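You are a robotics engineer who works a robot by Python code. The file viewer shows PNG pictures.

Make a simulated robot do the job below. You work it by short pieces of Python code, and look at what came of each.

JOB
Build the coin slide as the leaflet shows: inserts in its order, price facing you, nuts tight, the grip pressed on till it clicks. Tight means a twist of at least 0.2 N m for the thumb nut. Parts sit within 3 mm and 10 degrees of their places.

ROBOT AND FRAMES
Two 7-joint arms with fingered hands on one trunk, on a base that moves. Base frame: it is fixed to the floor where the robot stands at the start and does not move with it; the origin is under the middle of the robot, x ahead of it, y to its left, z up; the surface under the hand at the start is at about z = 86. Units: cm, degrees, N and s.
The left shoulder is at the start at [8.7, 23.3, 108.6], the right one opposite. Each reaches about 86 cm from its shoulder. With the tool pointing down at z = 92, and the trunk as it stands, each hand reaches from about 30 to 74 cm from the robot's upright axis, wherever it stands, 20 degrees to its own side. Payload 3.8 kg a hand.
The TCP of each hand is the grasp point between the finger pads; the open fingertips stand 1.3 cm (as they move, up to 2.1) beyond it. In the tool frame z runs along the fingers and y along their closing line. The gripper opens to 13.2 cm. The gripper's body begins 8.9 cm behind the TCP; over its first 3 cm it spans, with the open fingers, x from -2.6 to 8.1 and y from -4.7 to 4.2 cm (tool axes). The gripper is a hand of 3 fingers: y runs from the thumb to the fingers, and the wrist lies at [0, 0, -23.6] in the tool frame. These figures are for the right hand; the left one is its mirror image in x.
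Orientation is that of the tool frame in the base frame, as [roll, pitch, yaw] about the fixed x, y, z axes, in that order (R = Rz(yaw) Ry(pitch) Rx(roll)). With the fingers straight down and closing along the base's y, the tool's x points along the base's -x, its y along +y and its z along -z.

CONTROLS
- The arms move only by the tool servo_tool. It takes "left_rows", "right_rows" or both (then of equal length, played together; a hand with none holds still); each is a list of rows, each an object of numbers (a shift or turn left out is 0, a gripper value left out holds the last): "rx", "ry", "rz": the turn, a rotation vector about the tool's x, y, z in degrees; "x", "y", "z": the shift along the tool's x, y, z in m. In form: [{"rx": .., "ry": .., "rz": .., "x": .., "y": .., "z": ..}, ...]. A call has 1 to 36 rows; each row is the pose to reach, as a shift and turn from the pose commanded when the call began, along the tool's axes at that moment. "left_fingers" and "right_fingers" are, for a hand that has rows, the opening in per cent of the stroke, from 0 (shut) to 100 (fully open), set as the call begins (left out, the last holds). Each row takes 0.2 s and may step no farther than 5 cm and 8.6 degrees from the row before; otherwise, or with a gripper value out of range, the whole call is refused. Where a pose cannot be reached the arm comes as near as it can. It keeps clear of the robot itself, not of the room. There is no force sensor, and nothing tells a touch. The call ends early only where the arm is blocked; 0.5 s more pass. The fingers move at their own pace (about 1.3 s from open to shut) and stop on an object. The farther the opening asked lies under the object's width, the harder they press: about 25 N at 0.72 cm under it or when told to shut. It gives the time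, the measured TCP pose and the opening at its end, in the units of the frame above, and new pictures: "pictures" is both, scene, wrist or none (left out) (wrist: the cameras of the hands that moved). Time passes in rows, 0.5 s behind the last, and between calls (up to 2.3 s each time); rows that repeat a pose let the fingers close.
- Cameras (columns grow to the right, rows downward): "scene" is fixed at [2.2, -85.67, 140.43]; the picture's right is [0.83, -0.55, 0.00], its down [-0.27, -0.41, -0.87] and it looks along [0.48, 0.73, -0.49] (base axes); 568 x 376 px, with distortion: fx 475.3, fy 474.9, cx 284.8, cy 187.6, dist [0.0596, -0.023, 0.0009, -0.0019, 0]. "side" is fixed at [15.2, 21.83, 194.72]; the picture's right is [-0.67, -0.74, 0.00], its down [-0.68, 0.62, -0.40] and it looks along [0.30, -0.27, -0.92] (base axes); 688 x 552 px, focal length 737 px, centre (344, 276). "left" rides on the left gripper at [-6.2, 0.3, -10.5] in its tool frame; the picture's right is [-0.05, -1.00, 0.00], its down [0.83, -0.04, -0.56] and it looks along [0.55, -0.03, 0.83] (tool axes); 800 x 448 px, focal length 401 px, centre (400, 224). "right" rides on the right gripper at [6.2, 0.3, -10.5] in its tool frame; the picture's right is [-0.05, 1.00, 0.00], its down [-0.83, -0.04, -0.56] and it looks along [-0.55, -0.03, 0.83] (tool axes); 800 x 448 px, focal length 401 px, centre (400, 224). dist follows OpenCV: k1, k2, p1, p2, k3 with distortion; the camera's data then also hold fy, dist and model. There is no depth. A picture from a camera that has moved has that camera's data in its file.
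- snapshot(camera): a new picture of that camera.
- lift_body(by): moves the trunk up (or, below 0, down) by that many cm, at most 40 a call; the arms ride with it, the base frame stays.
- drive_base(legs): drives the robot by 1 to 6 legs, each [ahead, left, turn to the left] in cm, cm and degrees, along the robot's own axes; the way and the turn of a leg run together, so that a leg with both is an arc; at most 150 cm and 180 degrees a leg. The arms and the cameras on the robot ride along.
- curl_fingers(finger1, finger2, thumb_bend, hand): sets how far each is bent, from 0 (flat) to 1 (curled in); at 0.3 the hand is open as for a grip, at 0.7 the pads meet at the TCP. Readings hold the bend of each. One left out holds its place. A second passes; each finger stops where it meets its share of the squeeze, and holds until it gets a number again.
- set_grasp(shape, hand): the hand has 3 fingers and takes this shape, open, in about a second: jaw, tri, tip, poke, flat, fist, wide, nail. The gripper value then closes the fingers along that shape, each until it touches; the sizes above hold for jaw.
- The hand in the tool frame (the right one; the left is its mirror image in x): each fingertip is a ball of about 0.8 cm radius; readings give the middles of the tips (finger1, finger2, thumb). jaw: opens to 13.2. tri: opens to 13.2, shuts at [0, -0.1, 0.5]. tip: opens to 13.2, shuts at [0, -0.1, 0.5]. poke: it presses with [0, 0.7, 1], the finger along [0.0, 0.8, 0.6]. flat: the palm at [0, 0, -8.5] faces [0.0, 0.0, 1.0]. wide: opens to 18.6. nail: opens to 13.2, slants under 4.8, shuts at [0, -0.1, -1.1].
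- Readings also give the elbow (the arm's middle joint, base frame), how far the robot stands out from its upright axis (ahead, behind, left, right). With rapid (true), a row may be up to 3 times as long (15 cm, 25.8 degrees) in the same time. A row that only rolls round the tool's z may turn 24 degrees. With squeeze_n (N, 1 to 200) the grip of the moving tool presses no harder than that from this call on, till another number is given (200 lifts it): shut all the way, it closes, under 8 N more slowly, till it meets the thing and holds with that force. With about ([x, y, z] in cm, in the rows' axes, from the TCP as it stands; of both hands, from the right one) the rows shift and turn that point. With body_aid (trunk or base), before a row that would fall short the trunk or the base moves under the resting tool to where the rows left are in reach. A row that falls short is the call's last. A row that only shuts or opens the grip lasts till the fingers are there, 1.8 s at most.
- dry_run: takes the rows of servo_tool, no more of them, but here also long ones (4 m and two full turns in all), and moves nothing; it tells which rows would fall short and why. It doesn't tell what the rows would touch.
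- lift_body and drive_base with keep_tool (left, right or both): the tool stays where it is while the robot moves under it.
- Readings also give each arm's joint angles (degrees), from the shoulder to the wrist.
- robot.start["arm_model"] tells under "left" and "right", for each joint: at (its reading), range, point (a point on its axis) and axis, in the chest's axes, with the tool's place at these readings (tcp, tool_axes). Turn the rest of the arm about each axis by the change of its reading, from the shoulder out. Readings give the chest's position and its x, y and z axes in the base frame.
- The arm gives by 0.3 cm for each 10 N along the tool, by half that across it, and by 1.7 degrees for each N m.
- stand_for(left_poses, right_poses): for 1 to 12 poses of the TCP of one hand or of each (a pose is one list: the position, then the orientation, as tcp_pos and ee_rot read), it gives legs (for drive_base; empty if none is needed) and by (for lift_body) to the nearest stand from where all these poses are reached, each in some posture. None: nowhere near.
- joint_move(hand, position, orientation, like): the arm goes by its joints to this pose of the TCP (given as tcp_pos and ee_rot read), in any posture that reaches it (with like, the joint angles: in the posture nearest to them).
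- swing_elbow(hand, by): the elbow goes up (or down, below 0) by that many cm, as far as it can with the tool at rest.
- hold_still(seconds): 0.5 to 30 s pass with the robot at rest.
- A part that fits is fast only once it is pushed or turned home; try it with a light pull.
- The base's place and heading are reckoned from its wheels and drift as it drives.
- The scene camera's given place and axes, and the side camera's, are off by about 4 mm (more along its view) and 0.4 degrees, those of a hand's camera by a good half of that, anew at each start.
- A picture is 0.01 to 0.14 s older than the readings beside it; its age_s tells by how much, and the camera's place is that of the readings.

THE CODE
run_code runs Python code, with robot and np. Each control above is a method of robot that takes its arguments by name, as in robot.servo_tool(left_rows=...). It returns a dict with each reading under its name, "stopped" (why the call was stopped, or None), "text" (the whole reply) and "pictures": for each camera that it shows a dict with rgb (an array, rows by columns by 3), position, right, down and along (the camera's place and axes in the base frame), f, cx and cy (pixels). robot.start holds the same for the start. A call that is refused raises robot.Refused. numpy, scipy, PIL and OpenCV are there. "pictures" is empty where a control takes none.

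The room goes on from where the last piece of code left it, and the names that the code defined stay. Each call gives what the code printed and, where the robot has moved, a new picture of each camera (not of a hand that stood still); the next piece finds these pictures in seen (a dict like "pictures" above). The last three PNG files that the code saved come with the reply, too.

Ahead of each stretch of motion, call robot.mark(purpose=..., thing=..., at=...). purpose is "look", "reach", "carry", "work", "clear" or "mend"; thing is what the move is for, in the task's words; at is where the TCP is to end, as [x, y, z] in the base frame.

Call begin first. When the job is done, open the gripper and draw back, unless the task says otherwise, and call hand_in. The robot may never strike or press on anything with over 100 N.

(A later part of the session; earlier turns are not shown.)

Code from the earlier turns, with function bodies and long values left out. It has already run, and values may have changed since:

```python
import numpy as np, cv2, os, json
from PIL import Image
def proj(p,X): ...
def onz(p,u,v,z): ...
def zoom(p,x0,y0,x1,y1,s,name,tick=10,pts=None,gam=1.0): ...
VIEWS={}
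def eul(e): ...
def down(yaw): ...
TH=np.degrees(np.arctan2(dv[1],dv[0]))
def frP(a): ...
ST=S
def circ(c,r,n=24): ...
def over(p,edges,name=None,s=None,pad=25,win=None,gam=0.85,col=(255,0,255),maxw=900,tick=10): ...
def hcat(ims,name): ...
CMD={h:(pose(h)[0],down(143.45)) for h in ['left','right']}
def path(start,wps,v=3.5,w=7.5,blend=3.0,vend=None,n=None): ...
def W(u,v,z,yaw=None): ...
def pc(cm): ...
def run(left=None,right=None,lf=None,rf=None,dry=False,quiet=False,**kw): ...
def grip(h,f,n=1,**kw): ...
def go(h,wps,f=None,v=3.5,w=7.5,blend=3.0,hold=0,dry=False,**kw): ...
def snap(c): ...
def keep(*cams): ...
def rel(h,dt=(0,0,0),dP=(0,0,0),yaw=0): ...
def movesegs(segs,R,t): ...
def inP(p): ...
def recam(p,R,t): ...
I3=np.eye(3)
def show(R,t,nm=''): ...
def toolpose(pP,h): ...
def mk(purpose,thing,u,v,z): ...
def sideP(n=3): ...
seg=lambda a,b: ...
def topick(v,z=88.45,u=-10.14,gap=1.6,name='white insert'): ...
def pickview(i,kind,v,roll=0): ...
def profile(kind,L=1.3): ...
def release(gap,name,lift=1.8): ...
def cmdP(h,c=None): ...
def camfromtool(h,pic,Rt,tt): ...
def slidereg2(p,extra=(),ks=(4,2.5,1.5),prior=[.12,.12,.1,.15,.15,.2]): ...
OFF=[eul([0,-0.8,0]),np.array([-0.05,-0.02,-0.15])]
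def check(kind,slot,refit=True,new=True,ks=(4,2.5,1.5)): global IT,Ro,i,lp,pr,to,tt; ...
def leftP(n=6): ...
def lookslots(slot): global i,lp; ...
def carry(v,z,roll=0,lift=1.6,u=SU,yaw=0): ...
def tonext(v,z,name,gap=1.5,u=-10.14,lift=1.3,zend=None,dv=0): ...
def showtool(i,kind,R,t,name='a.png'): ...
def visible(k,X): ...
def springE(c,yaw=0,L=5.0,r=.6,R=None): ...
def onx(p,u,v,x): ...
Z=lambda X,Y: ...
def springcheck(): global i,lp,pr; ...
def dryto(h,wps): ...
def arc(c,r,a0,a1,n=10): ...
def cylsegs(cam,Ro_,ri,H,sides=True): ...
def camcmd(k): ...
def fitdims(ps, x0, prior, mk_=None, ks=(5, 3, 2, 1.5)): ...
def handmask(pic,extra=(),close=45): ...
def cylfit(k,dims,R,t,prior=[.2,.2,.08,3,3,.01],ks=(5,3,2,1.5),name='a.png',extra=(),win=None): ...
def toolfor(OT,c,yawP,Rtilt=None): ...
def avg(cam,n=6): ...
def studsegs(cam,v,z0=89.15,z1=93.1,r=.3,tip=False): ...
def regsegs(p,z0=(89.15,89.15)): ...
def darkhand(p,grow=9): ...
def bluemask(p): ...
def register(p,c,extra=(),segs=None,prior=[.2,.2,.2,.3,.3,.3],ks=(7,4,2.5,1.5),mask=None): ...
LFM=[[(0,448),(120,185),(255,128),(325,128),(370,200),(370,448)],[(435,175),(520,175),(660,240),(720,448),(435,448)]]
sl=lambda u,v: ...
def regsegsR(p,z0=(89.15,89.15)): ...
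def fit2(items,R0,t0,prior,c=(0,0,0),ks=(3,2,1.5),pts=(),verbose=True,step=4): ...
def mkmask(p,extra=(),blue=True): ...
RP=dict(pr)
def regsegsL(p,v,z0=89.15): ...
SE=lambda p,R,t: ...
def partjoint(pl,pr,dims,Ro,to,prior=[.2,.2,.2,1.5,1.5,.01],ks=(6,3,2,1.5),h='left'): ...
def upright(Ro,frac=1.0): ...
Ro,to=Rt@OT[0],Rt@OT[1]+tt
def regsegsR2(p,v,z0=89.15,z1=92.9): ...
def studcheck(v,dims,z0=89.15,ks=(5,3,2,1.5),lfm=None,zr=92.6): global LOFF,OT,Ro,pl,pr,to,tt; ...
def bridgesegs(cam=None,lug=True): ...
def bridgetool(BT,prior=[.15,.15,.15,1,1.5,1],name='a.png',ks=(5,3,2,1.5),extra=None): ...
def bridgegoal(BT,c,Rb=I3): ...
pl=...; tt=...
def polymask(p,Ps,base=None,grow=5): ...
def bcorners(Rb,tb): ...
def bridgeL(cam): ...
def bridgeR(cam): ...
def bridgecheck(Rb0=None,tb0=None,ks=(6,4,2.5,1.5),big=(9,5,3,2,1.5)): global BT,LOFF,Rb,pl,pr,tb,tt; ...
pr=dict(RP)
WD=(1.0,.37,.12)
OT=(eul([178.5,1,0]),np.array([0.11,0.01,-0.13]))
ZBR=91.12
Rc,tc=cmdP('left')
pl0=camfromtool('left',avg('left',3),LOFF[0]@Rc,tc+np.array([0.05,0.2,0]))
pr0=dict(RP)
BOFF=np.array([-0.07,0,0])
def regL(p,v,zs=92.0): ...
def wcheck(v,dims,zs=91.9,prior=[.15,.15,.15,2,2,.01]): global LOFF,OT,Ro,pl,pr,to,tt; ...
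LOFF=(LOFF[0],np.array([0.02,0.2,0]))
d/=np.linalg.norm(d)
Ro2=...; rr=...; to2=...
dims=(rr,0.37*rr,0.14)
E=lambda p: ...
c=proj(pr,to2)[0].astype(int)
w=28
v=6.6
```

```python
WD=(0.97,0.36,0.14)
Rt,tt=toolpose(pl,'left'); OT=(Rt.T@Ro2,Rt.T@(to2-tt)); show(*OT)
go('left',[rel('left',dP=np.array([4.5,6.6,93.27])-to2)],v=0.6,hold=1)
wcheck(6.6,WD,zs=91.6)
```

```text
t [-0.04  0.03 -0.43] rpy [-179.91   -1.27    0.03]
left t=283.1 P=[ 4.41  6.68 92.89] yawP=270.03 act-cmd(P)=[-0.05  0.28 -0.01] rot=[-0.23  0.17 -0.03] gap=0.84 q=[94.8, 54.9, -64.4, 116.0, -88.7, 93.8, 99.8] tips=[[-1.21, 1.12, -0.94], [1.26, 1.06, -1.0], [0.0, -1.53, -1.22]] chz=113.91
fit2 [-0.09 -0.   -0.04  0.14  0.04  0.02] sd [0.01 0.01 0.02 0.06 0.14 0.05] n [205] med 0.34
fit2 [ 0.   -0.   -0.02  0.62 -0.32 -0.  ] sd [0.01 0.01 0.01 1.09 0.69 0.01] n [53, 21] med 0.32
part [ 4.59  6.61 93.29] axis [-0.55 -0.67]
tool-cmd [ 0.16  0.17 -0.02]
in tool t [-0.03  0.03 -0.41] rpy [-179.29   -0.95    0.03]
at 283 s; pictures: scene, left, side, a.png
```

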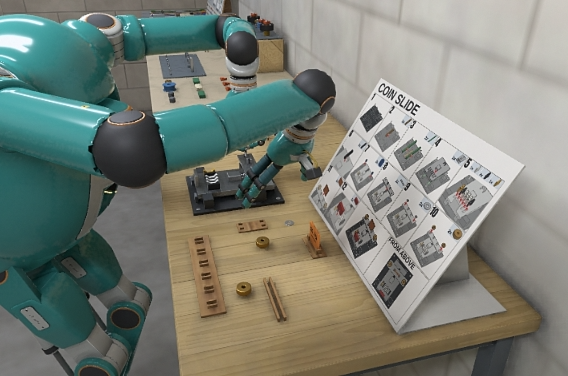

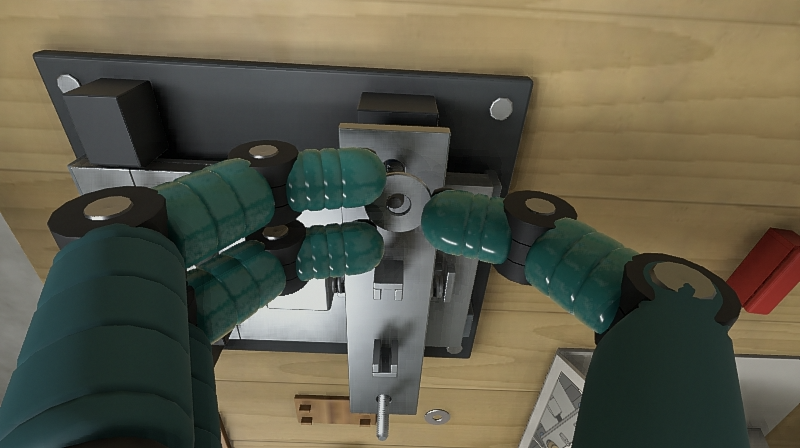

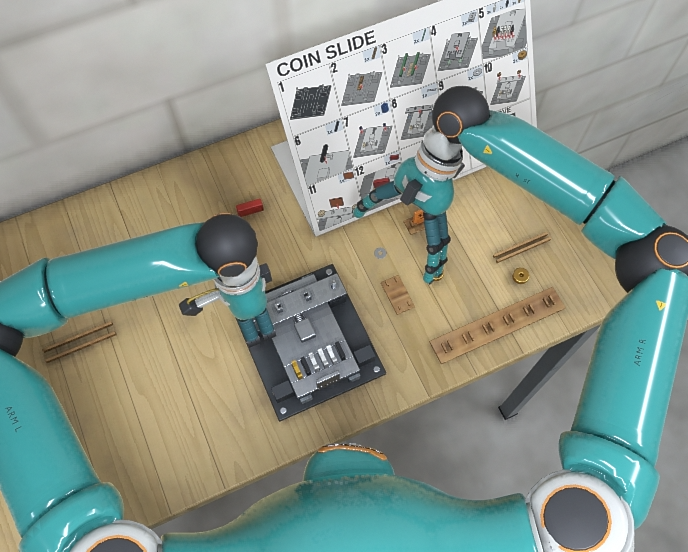

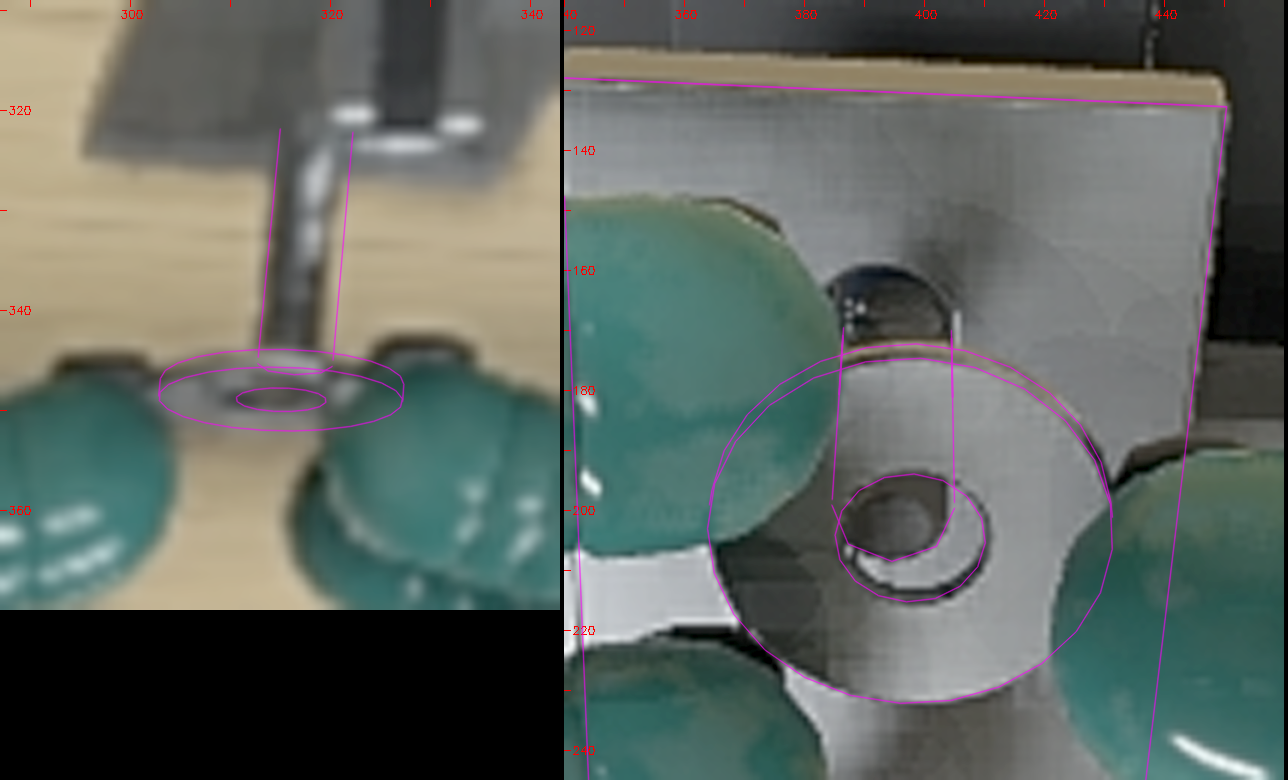

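```python
go('left',[rel('left',dP=(-0.11,-0.01,-0.1))],v=0.6,hold=1)
wcheck(6.6,WD,zs=91.6)
```

```text
left t=283.6 P=[ 4.37  6.54 92.82] yawP=269.96 act-cmd(P)=[0.02 0.14 0.02] rot=[-0.21  0.16  0.04] gap=0.84 q=[94.8, 54.7, -64.5, 116.2, -88.9, 93.8, 100.1] tips=[[-1.21, 1.12, -0.94], [1.26, 1.06, -1.0], [0.0, -1.53, -1.22]] chz=113.91
fit2 [0.02 0.06 0.06 0.18 0.06 0.05] sd [0.01 0.01 0.02 0.06 0.14 0.04] n [194] med 0.29
fit2 [ 0.02 -0.   -0.03  1.17 -0.64 -0.  ] sd [0.01 0.01 0.02 1.12 0.71 0.01] n [54, 17] med 0.50
part [ 4.45  6.52 93.1 ] axis [-1.77  0.16]
tool-cmd [ 0.14  0.11 -0.08]
in tool t [-0.01  0.03 -0.38] rpy [-178.12   -0.31    0.05]
at 284 s; pictures: scene, side, a.png
```

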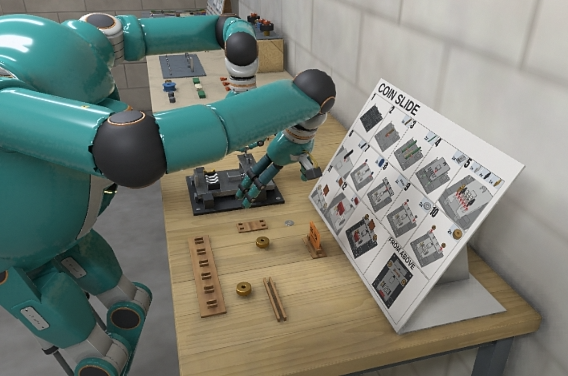

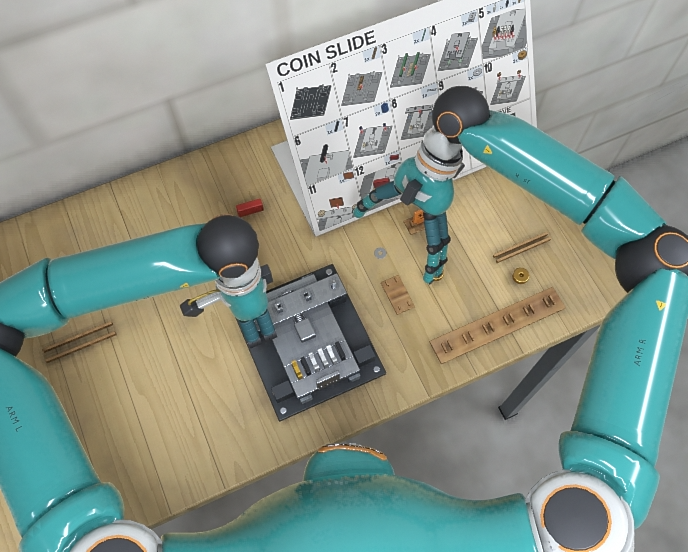

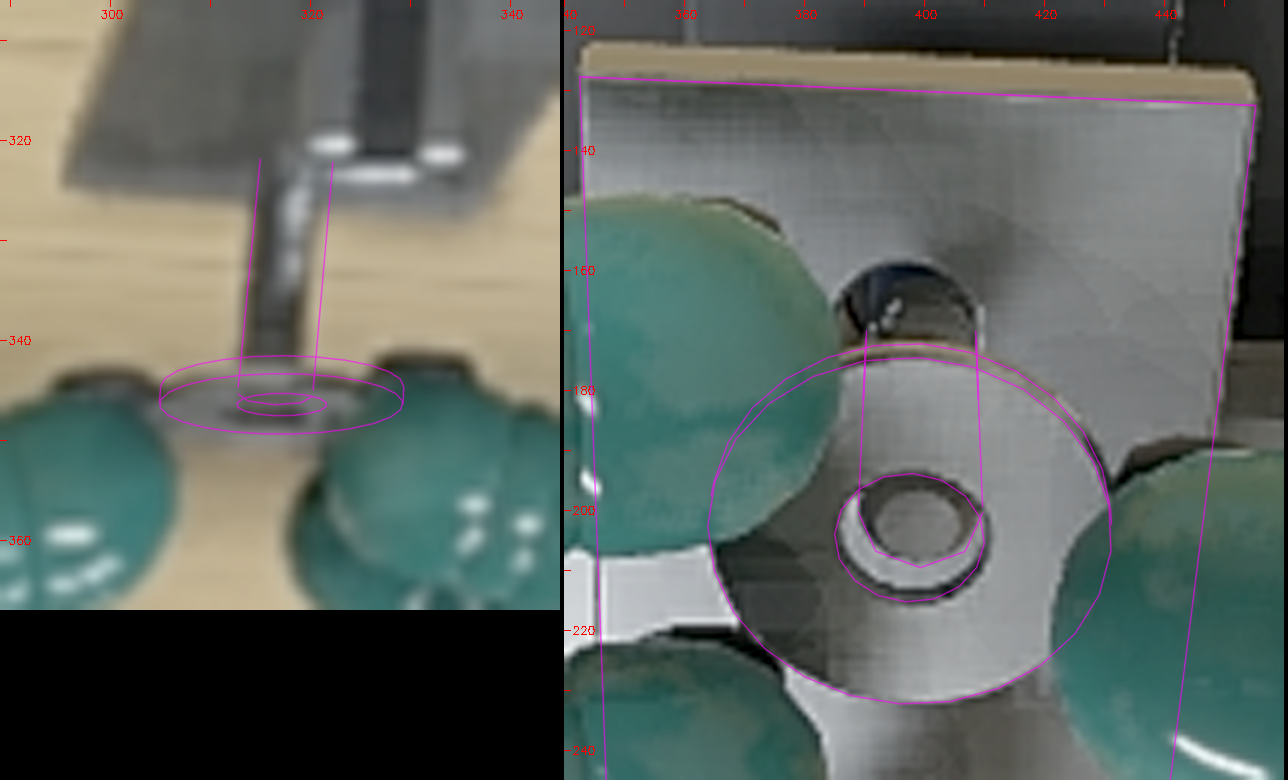

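```python
go('left',[rel('left',dP=(0.03,0.02,-0.55))],v=0.2,hold=1)
OT=(eul([180,-1,0]),np.array([-0.04,0.03,-0.43]))
wcheck(6.6,WD,zs=91.5,prior=[.05,.05,.05,1,1,.01])
print(ST['left_fingertips'])
```

```text
left t=285.1 P=[ 4.19  6.59 92.22] yawP=269.94 act-cmd(P)=[-0.18  0.18 -0.03] rot=[-0.21  0.18  0.06] gap=0.85 q=[94.3, 54.5, -64.8, 116.2, -89.6, 93.4, 100.1] tips=[[-1.2, 1.05, -1.13], [1.17, 1.02, -1.24], [0.02, -1.59, -1.05]] chz=113.91
fit2 [ 0.03  0.06 -0.03  0.02  0.04  0.03] sd [0.01 0.01 0.02 0.06 0.14 0.05] n [188] med 0.28
fit2 [ 0.03  0.07 -0.02 -1.1  -1.41 -0.  ] sd [0.01 0.01 0.01 0.83 0.62 0.01] n [50, 26] med 0.47
part [ 4.53  6.47 92.61] axis [1.18 0.88]
tool-cmd [ 0.11  0.05 -0.04]
in tool t [-0.   -0.04 -0.41] rpy [178.9    0.41  -0.01]
[[-1.2, 1.05, -1.13], [1.17, 1.02, -1.24], [0.02, -1.59, -1.05]]
at 285 s; pictures: scene, left, side, a.png
```

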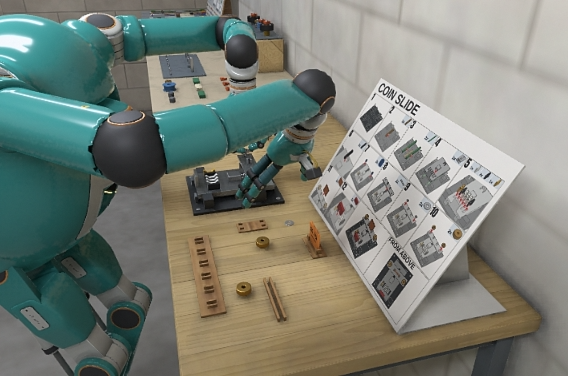

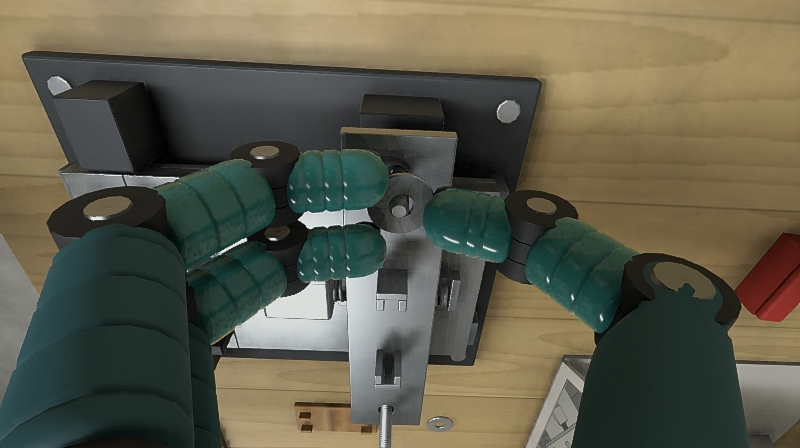

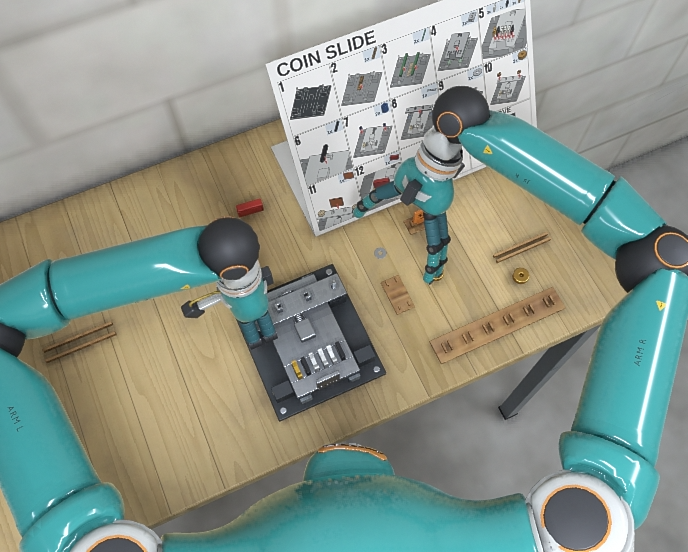

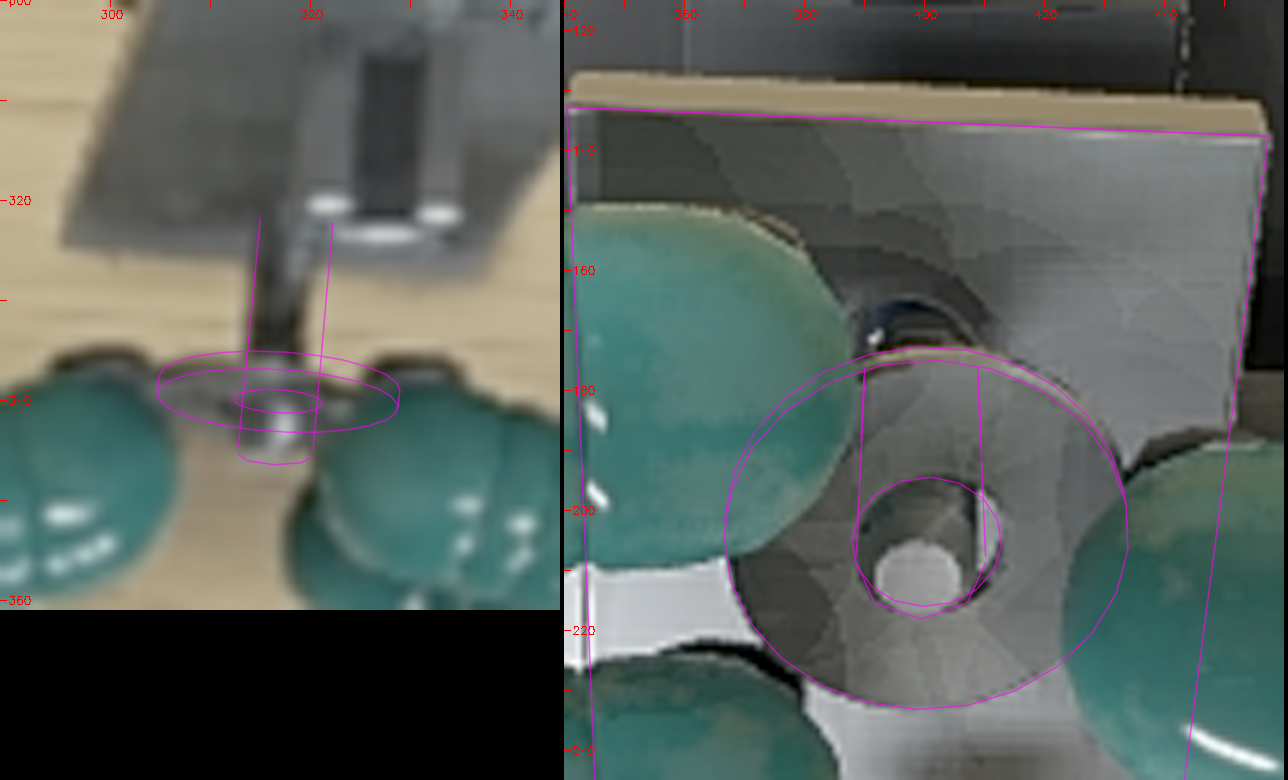

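```python
go('left',[rel('left',dP=(-0.02,0.05,-1.25))],v=0.45)
mk('clear','washer',4.5,6.6,94.5)
grip('left',pc(2.3),n=4)
k=keep('left','right')
pr=dict(RP); pr['rgb']=avg('right',6)['rgb']
zoom(pr,275,295,365,365,10,'a.png',gam=.7)
```

```text
left t=286.5 P=[ 4.42  6.53 91.02] yawP=269.94 act-cmd(P)=[0.06 0.07 0.02] rot=[-0.15  0.14  0.06] gap=0.78 q=[93.0, 54.3, -65.6, 116.1, -91.1, 92.5, 99.8] tips=[[-1.15, 1.02, -1.16], [1.19, 1.14, -1.03], [0.0, -1.51, -1.18]] chz=113.91
left t=288.3 P=[ 4.42  6.53 91.04] yawP=269.94 act-cmd(P)=[0.06 0.06 0.04] rot=[-0.14  0.17  0.06] gap=2.14 q=[93.1, 54.3, -65.6, 116.1, -91.1, 92.5, 99.8] tips=[[-1.28, 1.91, -1.06], [1.14, 2.09, -1.03], [-0.02, -2.13, -1.17]] chz=113.91
kept ['127left', '127right']
at 288 s; pictures: scene, left, side, a.png
```

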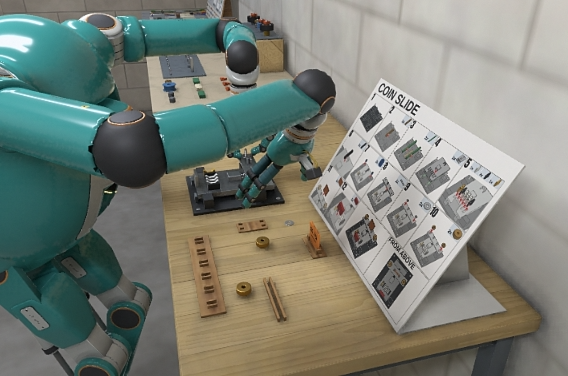

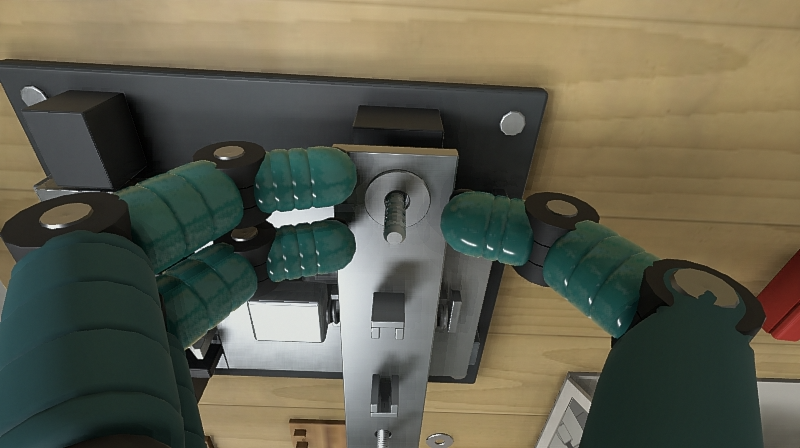

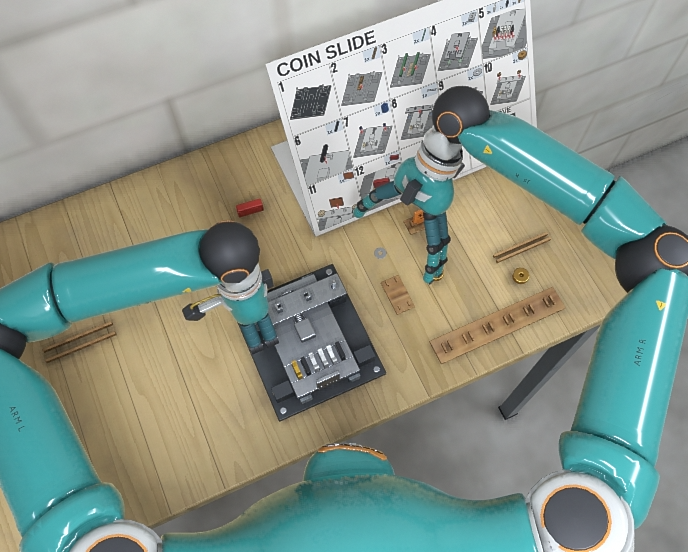

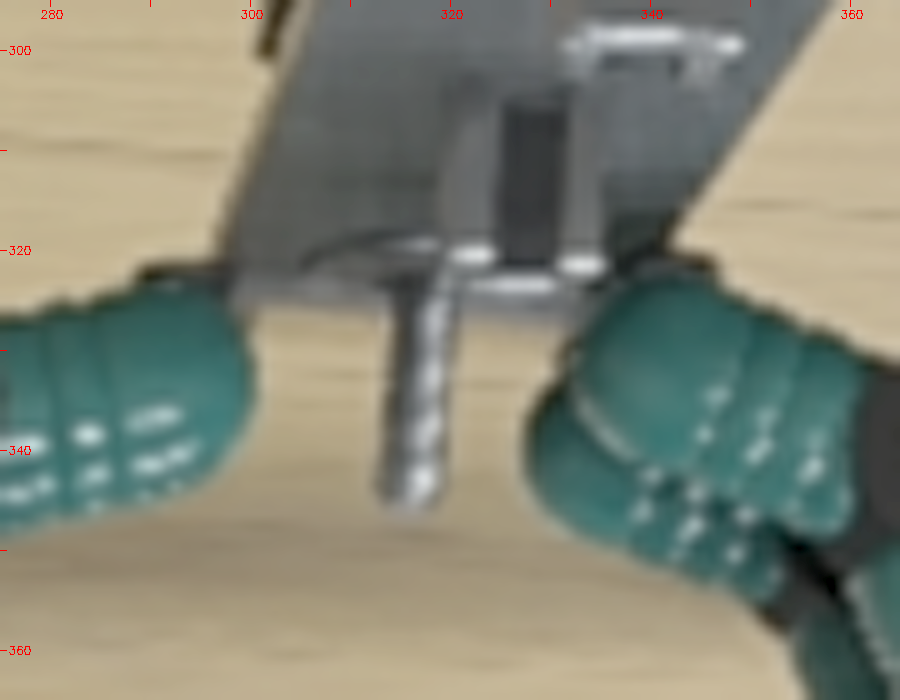

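```python
pr=dict(RP); pr['rgb']=avg('right',4)['rgb']
for nm,u,v,z in [('washer',319,17,86.05),('cr1',437,31,86.3),('cr2',411,87,86.3),('cr3',525,124,86.3),('cr4',553,69,86.3),('post',430,82,87)]: print(nm,onz(pr,u,v,z))
sp=sideP(); sp['rgb']=avg('side',4)['rgb']
c=proj(sp,(6,-22,86))[0].astype(int)
over(sp,circ((8.71,-16.66,86.05),1.0)+circ((1.55,-22.98,87.33),1.3)+circ((-4.53,-35.06,87.33),1.3),'a.png',win=[330,180,560,340],s=5)
sc=inP(snap('scene')); sc['rgb']=avg('scene',8)['rgb']
zoom(sc,220,205,340,305,9,'b.png')
```

```text
washer [  8.79 -16.73  86.05]
cr1 [  4.04 -17.85  86.3 ]
cr2 [  4.07 -14.81  86.3 ]
cr3 [ -2.54 -14.46  86.3 ]
cr4 [ -1.77 -17.83  86.3 ]
post [  3.57 -15.88  87.  ]
a.png win [330, 180, 560, 340] s 5
at 288 s; pictures: a.png, b.png
```

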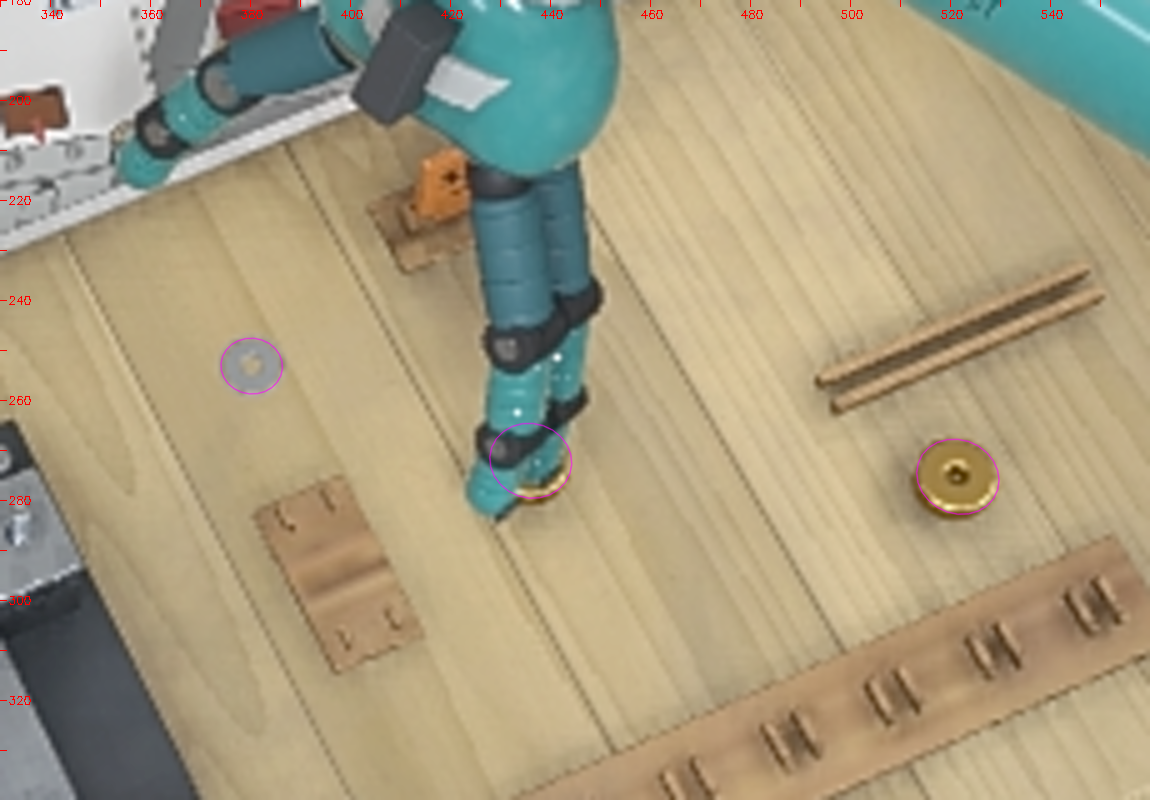

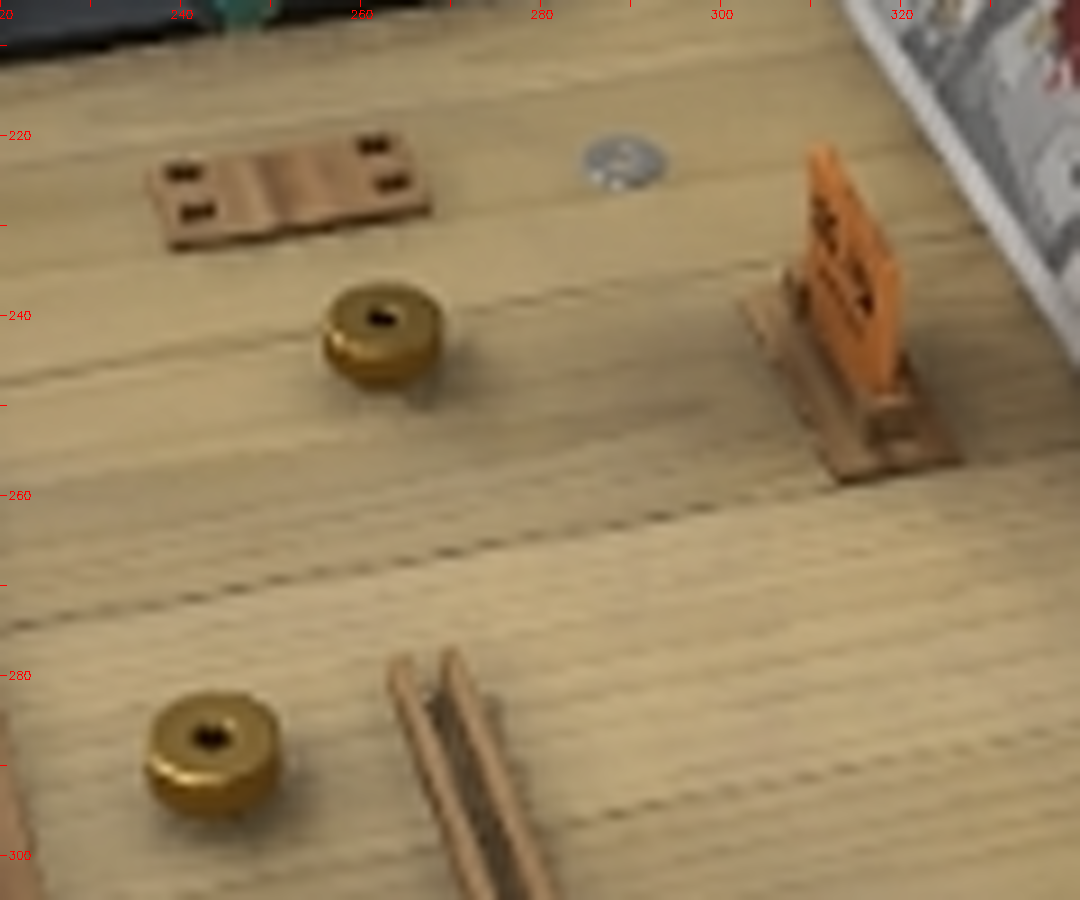

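```python
def tiltpose(u,v,z,yaw,tilt): return (frP([u,v,z]),down(yaw+TH)@eul([0,tilt,0]))
LV2=tiltpose(4.5,17.5,95.5,255,27)
print(eul([0,0,TH]).T@LV2[1])
lw=[rel('left',dP=(0,0,3.6)),LV2]; lw[0]=(lw[0][0],CMD['left'][1])
rw=[W(8.75,-16.75,90.5,-45),W(8.75,-16.75,87.3,-45)]
dryto('left',lw); dryto('right',rw)
mk('reach','washer',8.75,-16.75,85.7)
xl=path(CMD['left'],lw,3.0,7.5,2.0); xr=path(CMD['right'],rw,2.5,7.5,2.0); print(len(xl),len(xr))
run(left=xl,right=xr,lf=100,rf=pc(3.0))
k=keep('left','right')
```

```text
[[-0.23 -0.97 -0.12]
 [-0.86  0.26 -0.44]
 [ 0.45  0.   -0.89]]
every row is in reach
every row is in reach
8 8
left t=290.4 P=[ 4.6  17.48 95.55] yawP=255.09 act-cmd(P)=[ 0.1  -0.02  0.05] rot=[-0.05 -0.18 -0.08] gap=13.19 q=[67.8, 92.3, -44.7, 127.0, -67.9, 65.6, 53.2] tips=[[-1.25, 7.42, 0.61], [1.16, 7.41, 0.66], [0.01, -7.49, 0.38]] chz=113.91
right t=290.4 P=[  8.8  -16.51  87.2 ] yawP=314.92 act-cmd(P)=[ 0.05  0.24 -0.1 ] rot=[ 0.14 -0.1   0.08] gap=3.16 q=[98.1, 47.3, -76.5, 88.0, -90.5, 83.9, -1.6] tips=[[1.16, 2.4, -1.0], [-1.18, 2.3, -1.16], [0.02, -2.62, -1.08]] chz=113.91
kept ['128left', '128right']
at 290 s; pictures: scene, right, left, side
```

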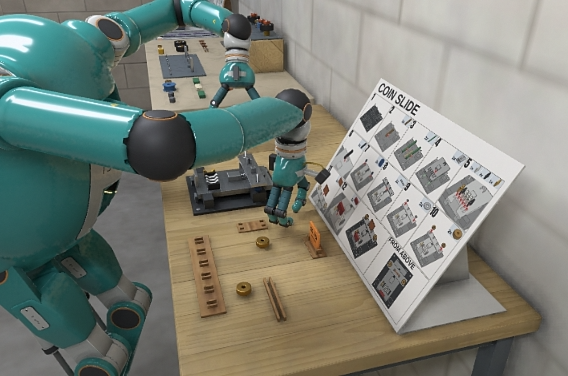

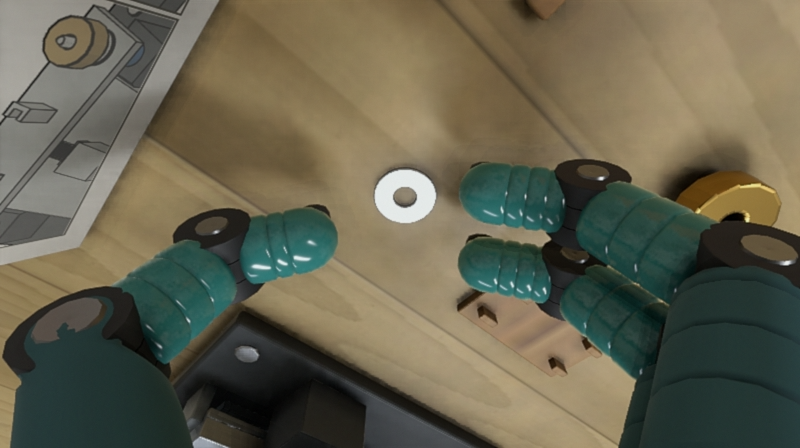

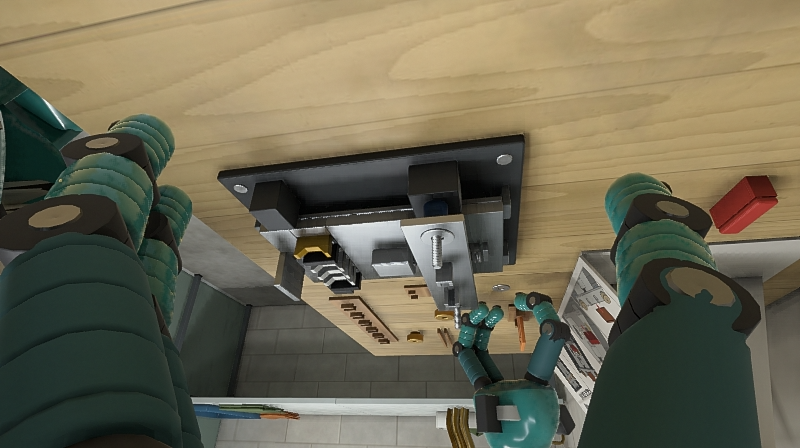

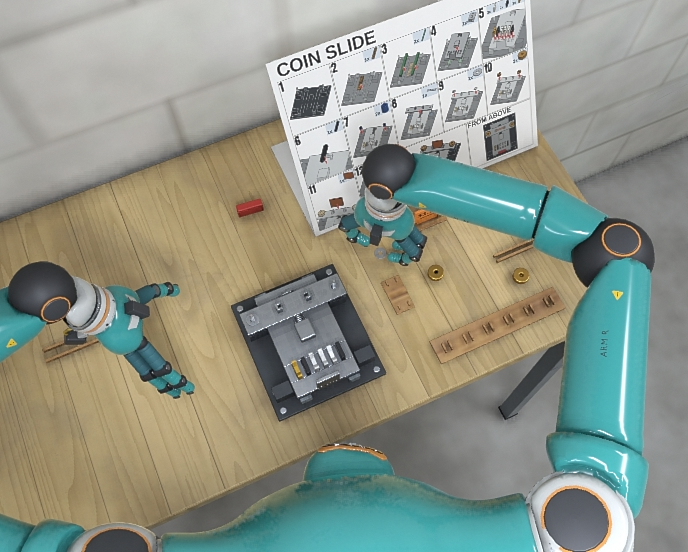

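```python
Rc,tc=cmdP('right')
pR=camfromtool('right',avg('right',3),OFF[0]@Rc,tc+np.array([0,0.05,-0.15]))
print('washer onz',onz(pR,405.3,196.3,86.09))
R,t=cylfit('128right',WD,eul([180,0,0]),np.array([0,0,1.2]),prior=[.3,.3,.3,.5,.5,.01],win=[360,150,450,240],name='a.png')
# left camera registration
Rc,tc=cmdP('left'); pl0=camfromtool('left',avg('left',6),Rc,tc+np.array([0.15,0.1,0]))
def regLV(p):
    z=ZBR; a,b=2.74+BOFF[0],6.26+BOFF[0]
    S=[seg((a,7.95,z),(b,7.95,z)),seg((a,7.95,z),(a,-7.95,z)),seg((b,7.95,z),(b,-7.95,z))]
    S+=[seg((6,7.97,89.05),(3,7.97,89.05)),seg((6.5,8.6,86.82),(9.3,8.6,86.82)),seg((-9.3,8.6,86.82),(2.5,8.6,86.82)),seg((9.8,8.3,86.82),(9.8,-8,86.82)),seg((-9.8,8.3,86.82),(-9.8,5,86.82))]
    S+=[seg(sl(8.5,5),sl(6.6,5)),seg(sl(2,5),sl(-8.5,5)),seg(sl(8.5,-5),sl(8.5,5))]
    return S+studsegs(p['position'],6.6,91.4,93.0)*3+studsegs(p['position'],-6.6,91.6,93.0)*3
R,t=fit2([(pl0,regLV(pl0),mkmask(pl0),1.0)],I3,np.zeros(3),[.2,.2,.15,.3,.3,.3],c=(4.5,3,90),ks=(6,4,2,1.5),step=3); LP=recam(pl0,R,t)
over(LP,regLV(LP)+studsegs(LP['position'],6.6,91.4,tip=True)+studsegs(LP['position'],-6.6,91.4,tip=True),'b.png',win=[200,120,540,345],s=3.5,gam=.7)
over(LP,regLV(LP)+studsegs(LP['position'],6.6,91.4,tip=True)+studsegs(LP['position'],-6.6,91.4,tip=True),'c.png',win=[400,205,490,340],s=8,gam=.7)
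```

```text
washer onz [  8.64 -16.76  86.09]
fit [-0.09 -0.12 -0.   -0.31  0.13  0.  ] sd [0.03 0.01 0.06 0.51 0.47 0.01] n 44 med 0.31 
fit [ 0.07 -0.01  0.12  0.05  0.29 -0.  ] sd [0.04 0.01 0.06 0.48 0.71 0.01] n 45 med 0.27 
in tool t [-0.02  0.13  1.09] rpy [179.75  -0.42   0.  ]
a.png win [360, 150, 450, 240] s 6
fit2 [-0.05  0.38  0.11  0.17 -0.58  0.21] sd [0.01 0.03 0.02 0.17 0.07 0.07] n [235] med 0.29
b.png win [200, 120, 540, 345] s 3.5
c.png win [400, 205, 490, 340] s 8
at 290 s; pictures: a.png, b.png, c.png
```

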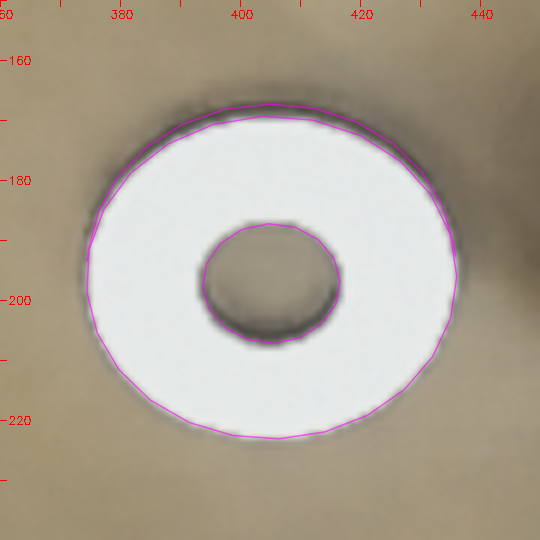

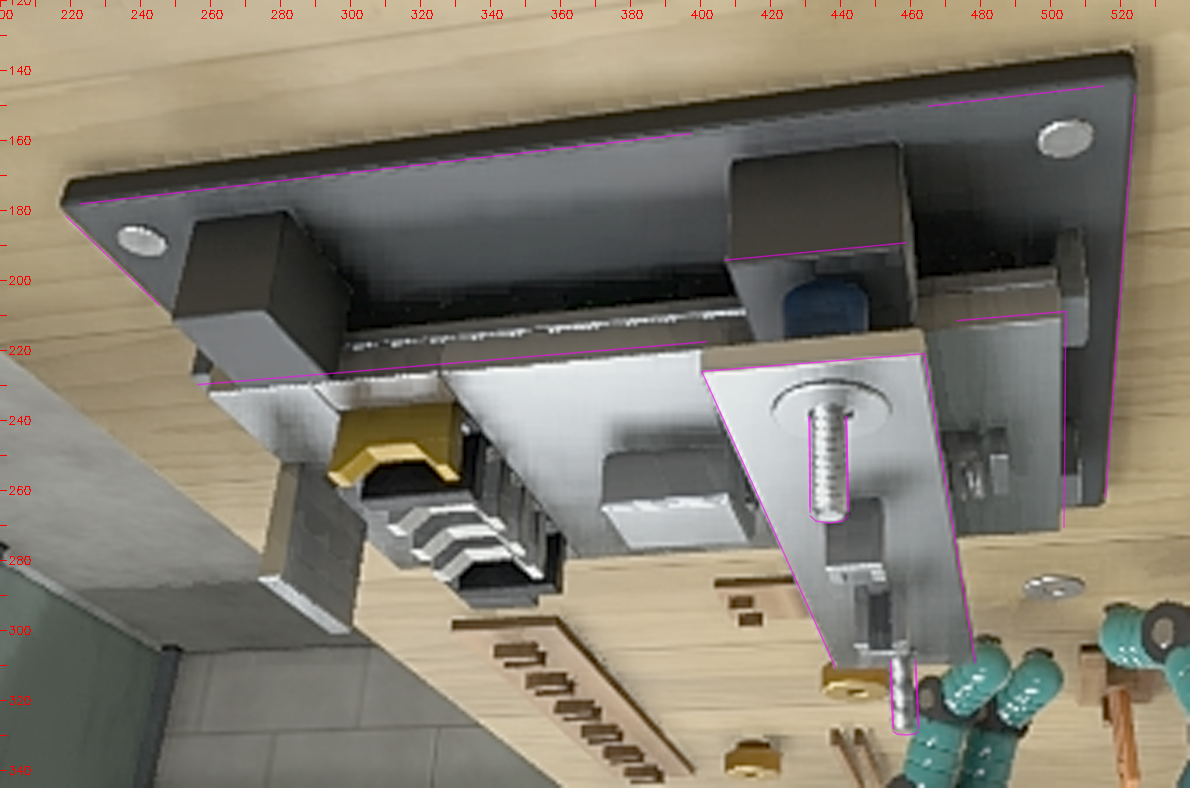

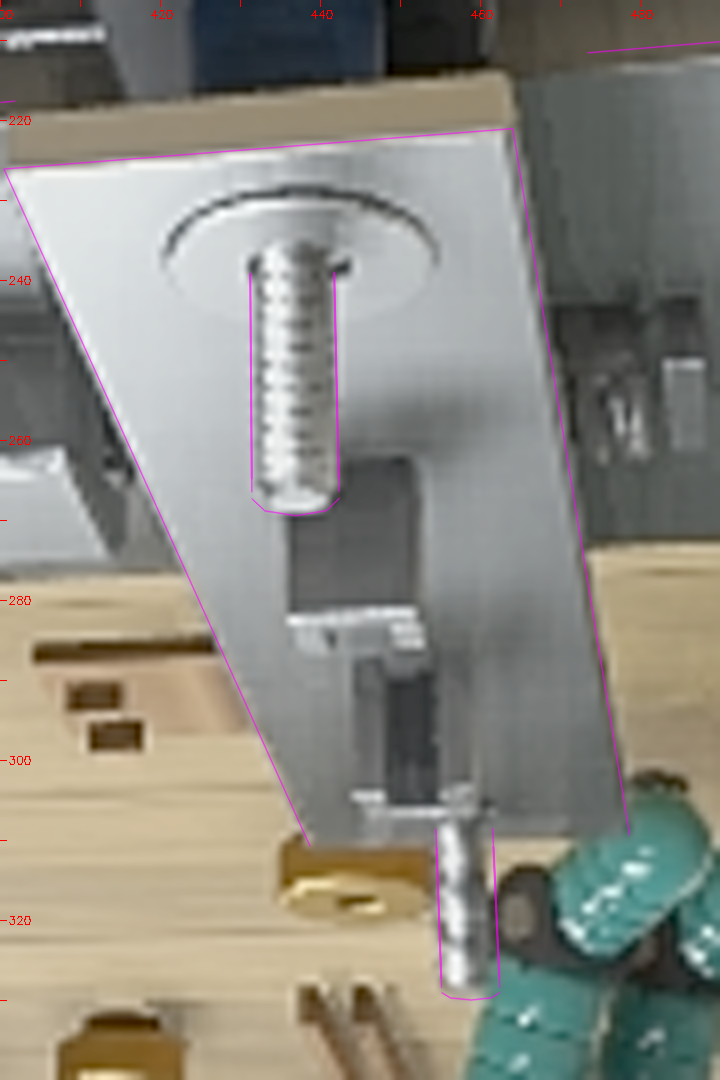

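```python
p,Rm=rel('right',dt=(-0.04,0.10,0)); p[2]=frP([0,0,85.55])[2]
go('right',[(p,Rm)],v=0.7)
k=keep('right')
grip('right',0,n=9,squeeze_n=6)
k=keep('right'); print(ST['right_fingertips'])
hcat([zoom(VIEWS[kk]['pic'],310,130,490,280,4,None,gam=.8) for kk in ('129right','130right')],'a.png')
```

```text
right t=291.7 P=[  8.76 -16.66  85.76] yawP=315.02 act-cmd(P)=[0.11 0.13 0.21] rot=[ 0.17 -0.07 -0.02] gap=3.1 q=[96.8, 46.8, -77.1, 87.6, -91.7, 82.5, -1.7] tips=[[1.23, 2.27, -1.15], [-1.18, 2.3, -1.16], [0.0, -2.37, -1.25]] chz=113.92
kept ['129right']
right t=293.6 P=[  8.73 -16.69  85.72] yawP=315.01 act-cmd(P)=[0.08 0.1  0.17] rot=[ 0.07 -0.13 -0.01] gap=1.0 q=[96.8, 46.8, -77.1, 87.6, -91.7, 82.6, -1.7] tips=[[1.14, 1.17, -1.15], [-1.2, 1.24, -1.16], [-0.01, -1.46, -1.2]] chz=113.91
kept ['130right']
[[1.14, 1.17, -1.15], [-1.2, 1.24, -1.16], [-0.01, -1.46, -1.2]]
at 294 s; pictures: scene, right, side, a.png
```

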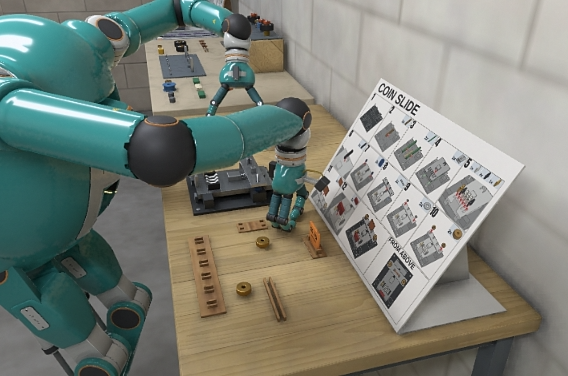

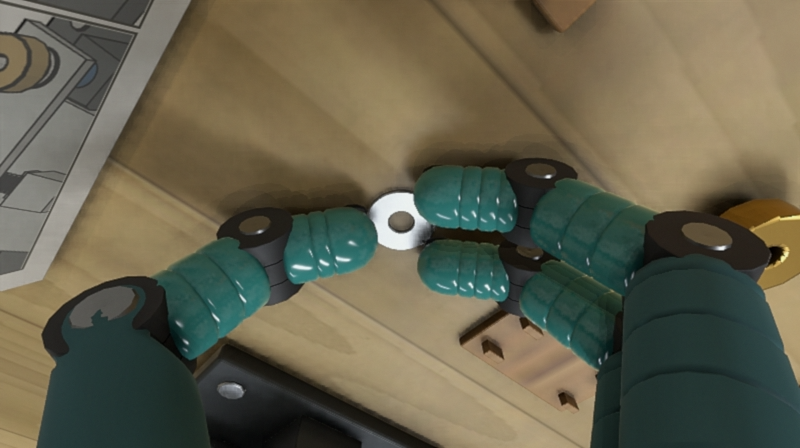

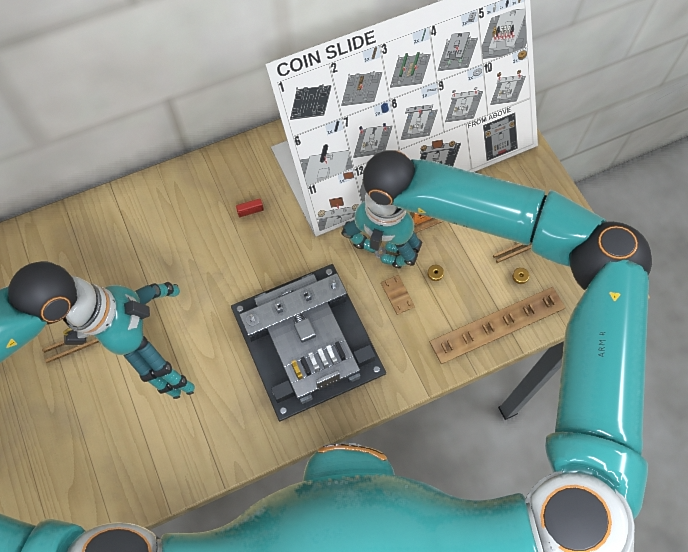

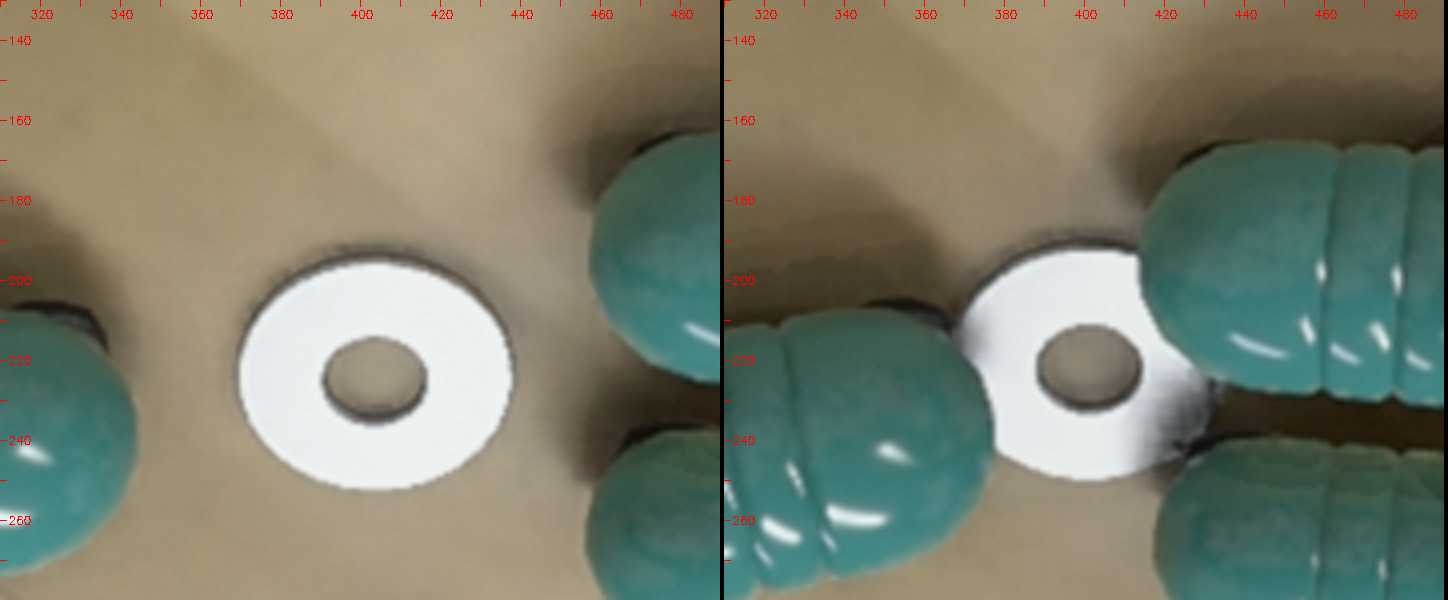

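```python
mk('carry','washer',4.5,-6.6,93.7)
go('right',[rel('right',dP=(0,0,4.0))],v=0.7)
k=keep('right'); print(ST['right_fingertips'])
R,t=cylfit(k,WD,eul([180,0,0]),np.array([0,0.03,-0.35]),prior=[.2,.2,.2,3,3,.01],win=[340,160,460,280],name='a.png')
```

```text
right t=295.5 P=[  8.73 -16.79  89.51] yawP=315.03 act-cmd(P)=[ 0.08  0.   -0.04] rot=[ 0.06 -0.12 -0.03] gap=0.97 q=[99.8, 48.2, -75.3, 88.4, -89.0, 86.0, -1.7] tips=[[1.14, 1.17, -1.15], [-1.2, 1.24, -1.16], [-0.01, -1.46, -1.2]] chz=113.91
kept ['131right']
[[1.14, 1.17, -1.15], [-1.2, 1.24, -1.16], [-0.01, -1.46, -1.2]]
fit [ 0.02 -0.    0.02  0.44  0.64  0.  ] sd [0.06 0.01 0.09 1.57 1.23 0.01] n 37 med 0.64 
fit [ 0.05 -0.01  0.06  1.18  0.55  0.  ] sd [0.07 0.01 0.11 1.74 1.52 0.01] n 31 med 0.32 
in tool t [ 0.07  0.04 -0.43] rpy [-178.38   -1.2    -0.01]
a.png win [340, 160, 460, 280] s 6
at 296 s; pictures: scene, right, side, a.png
```

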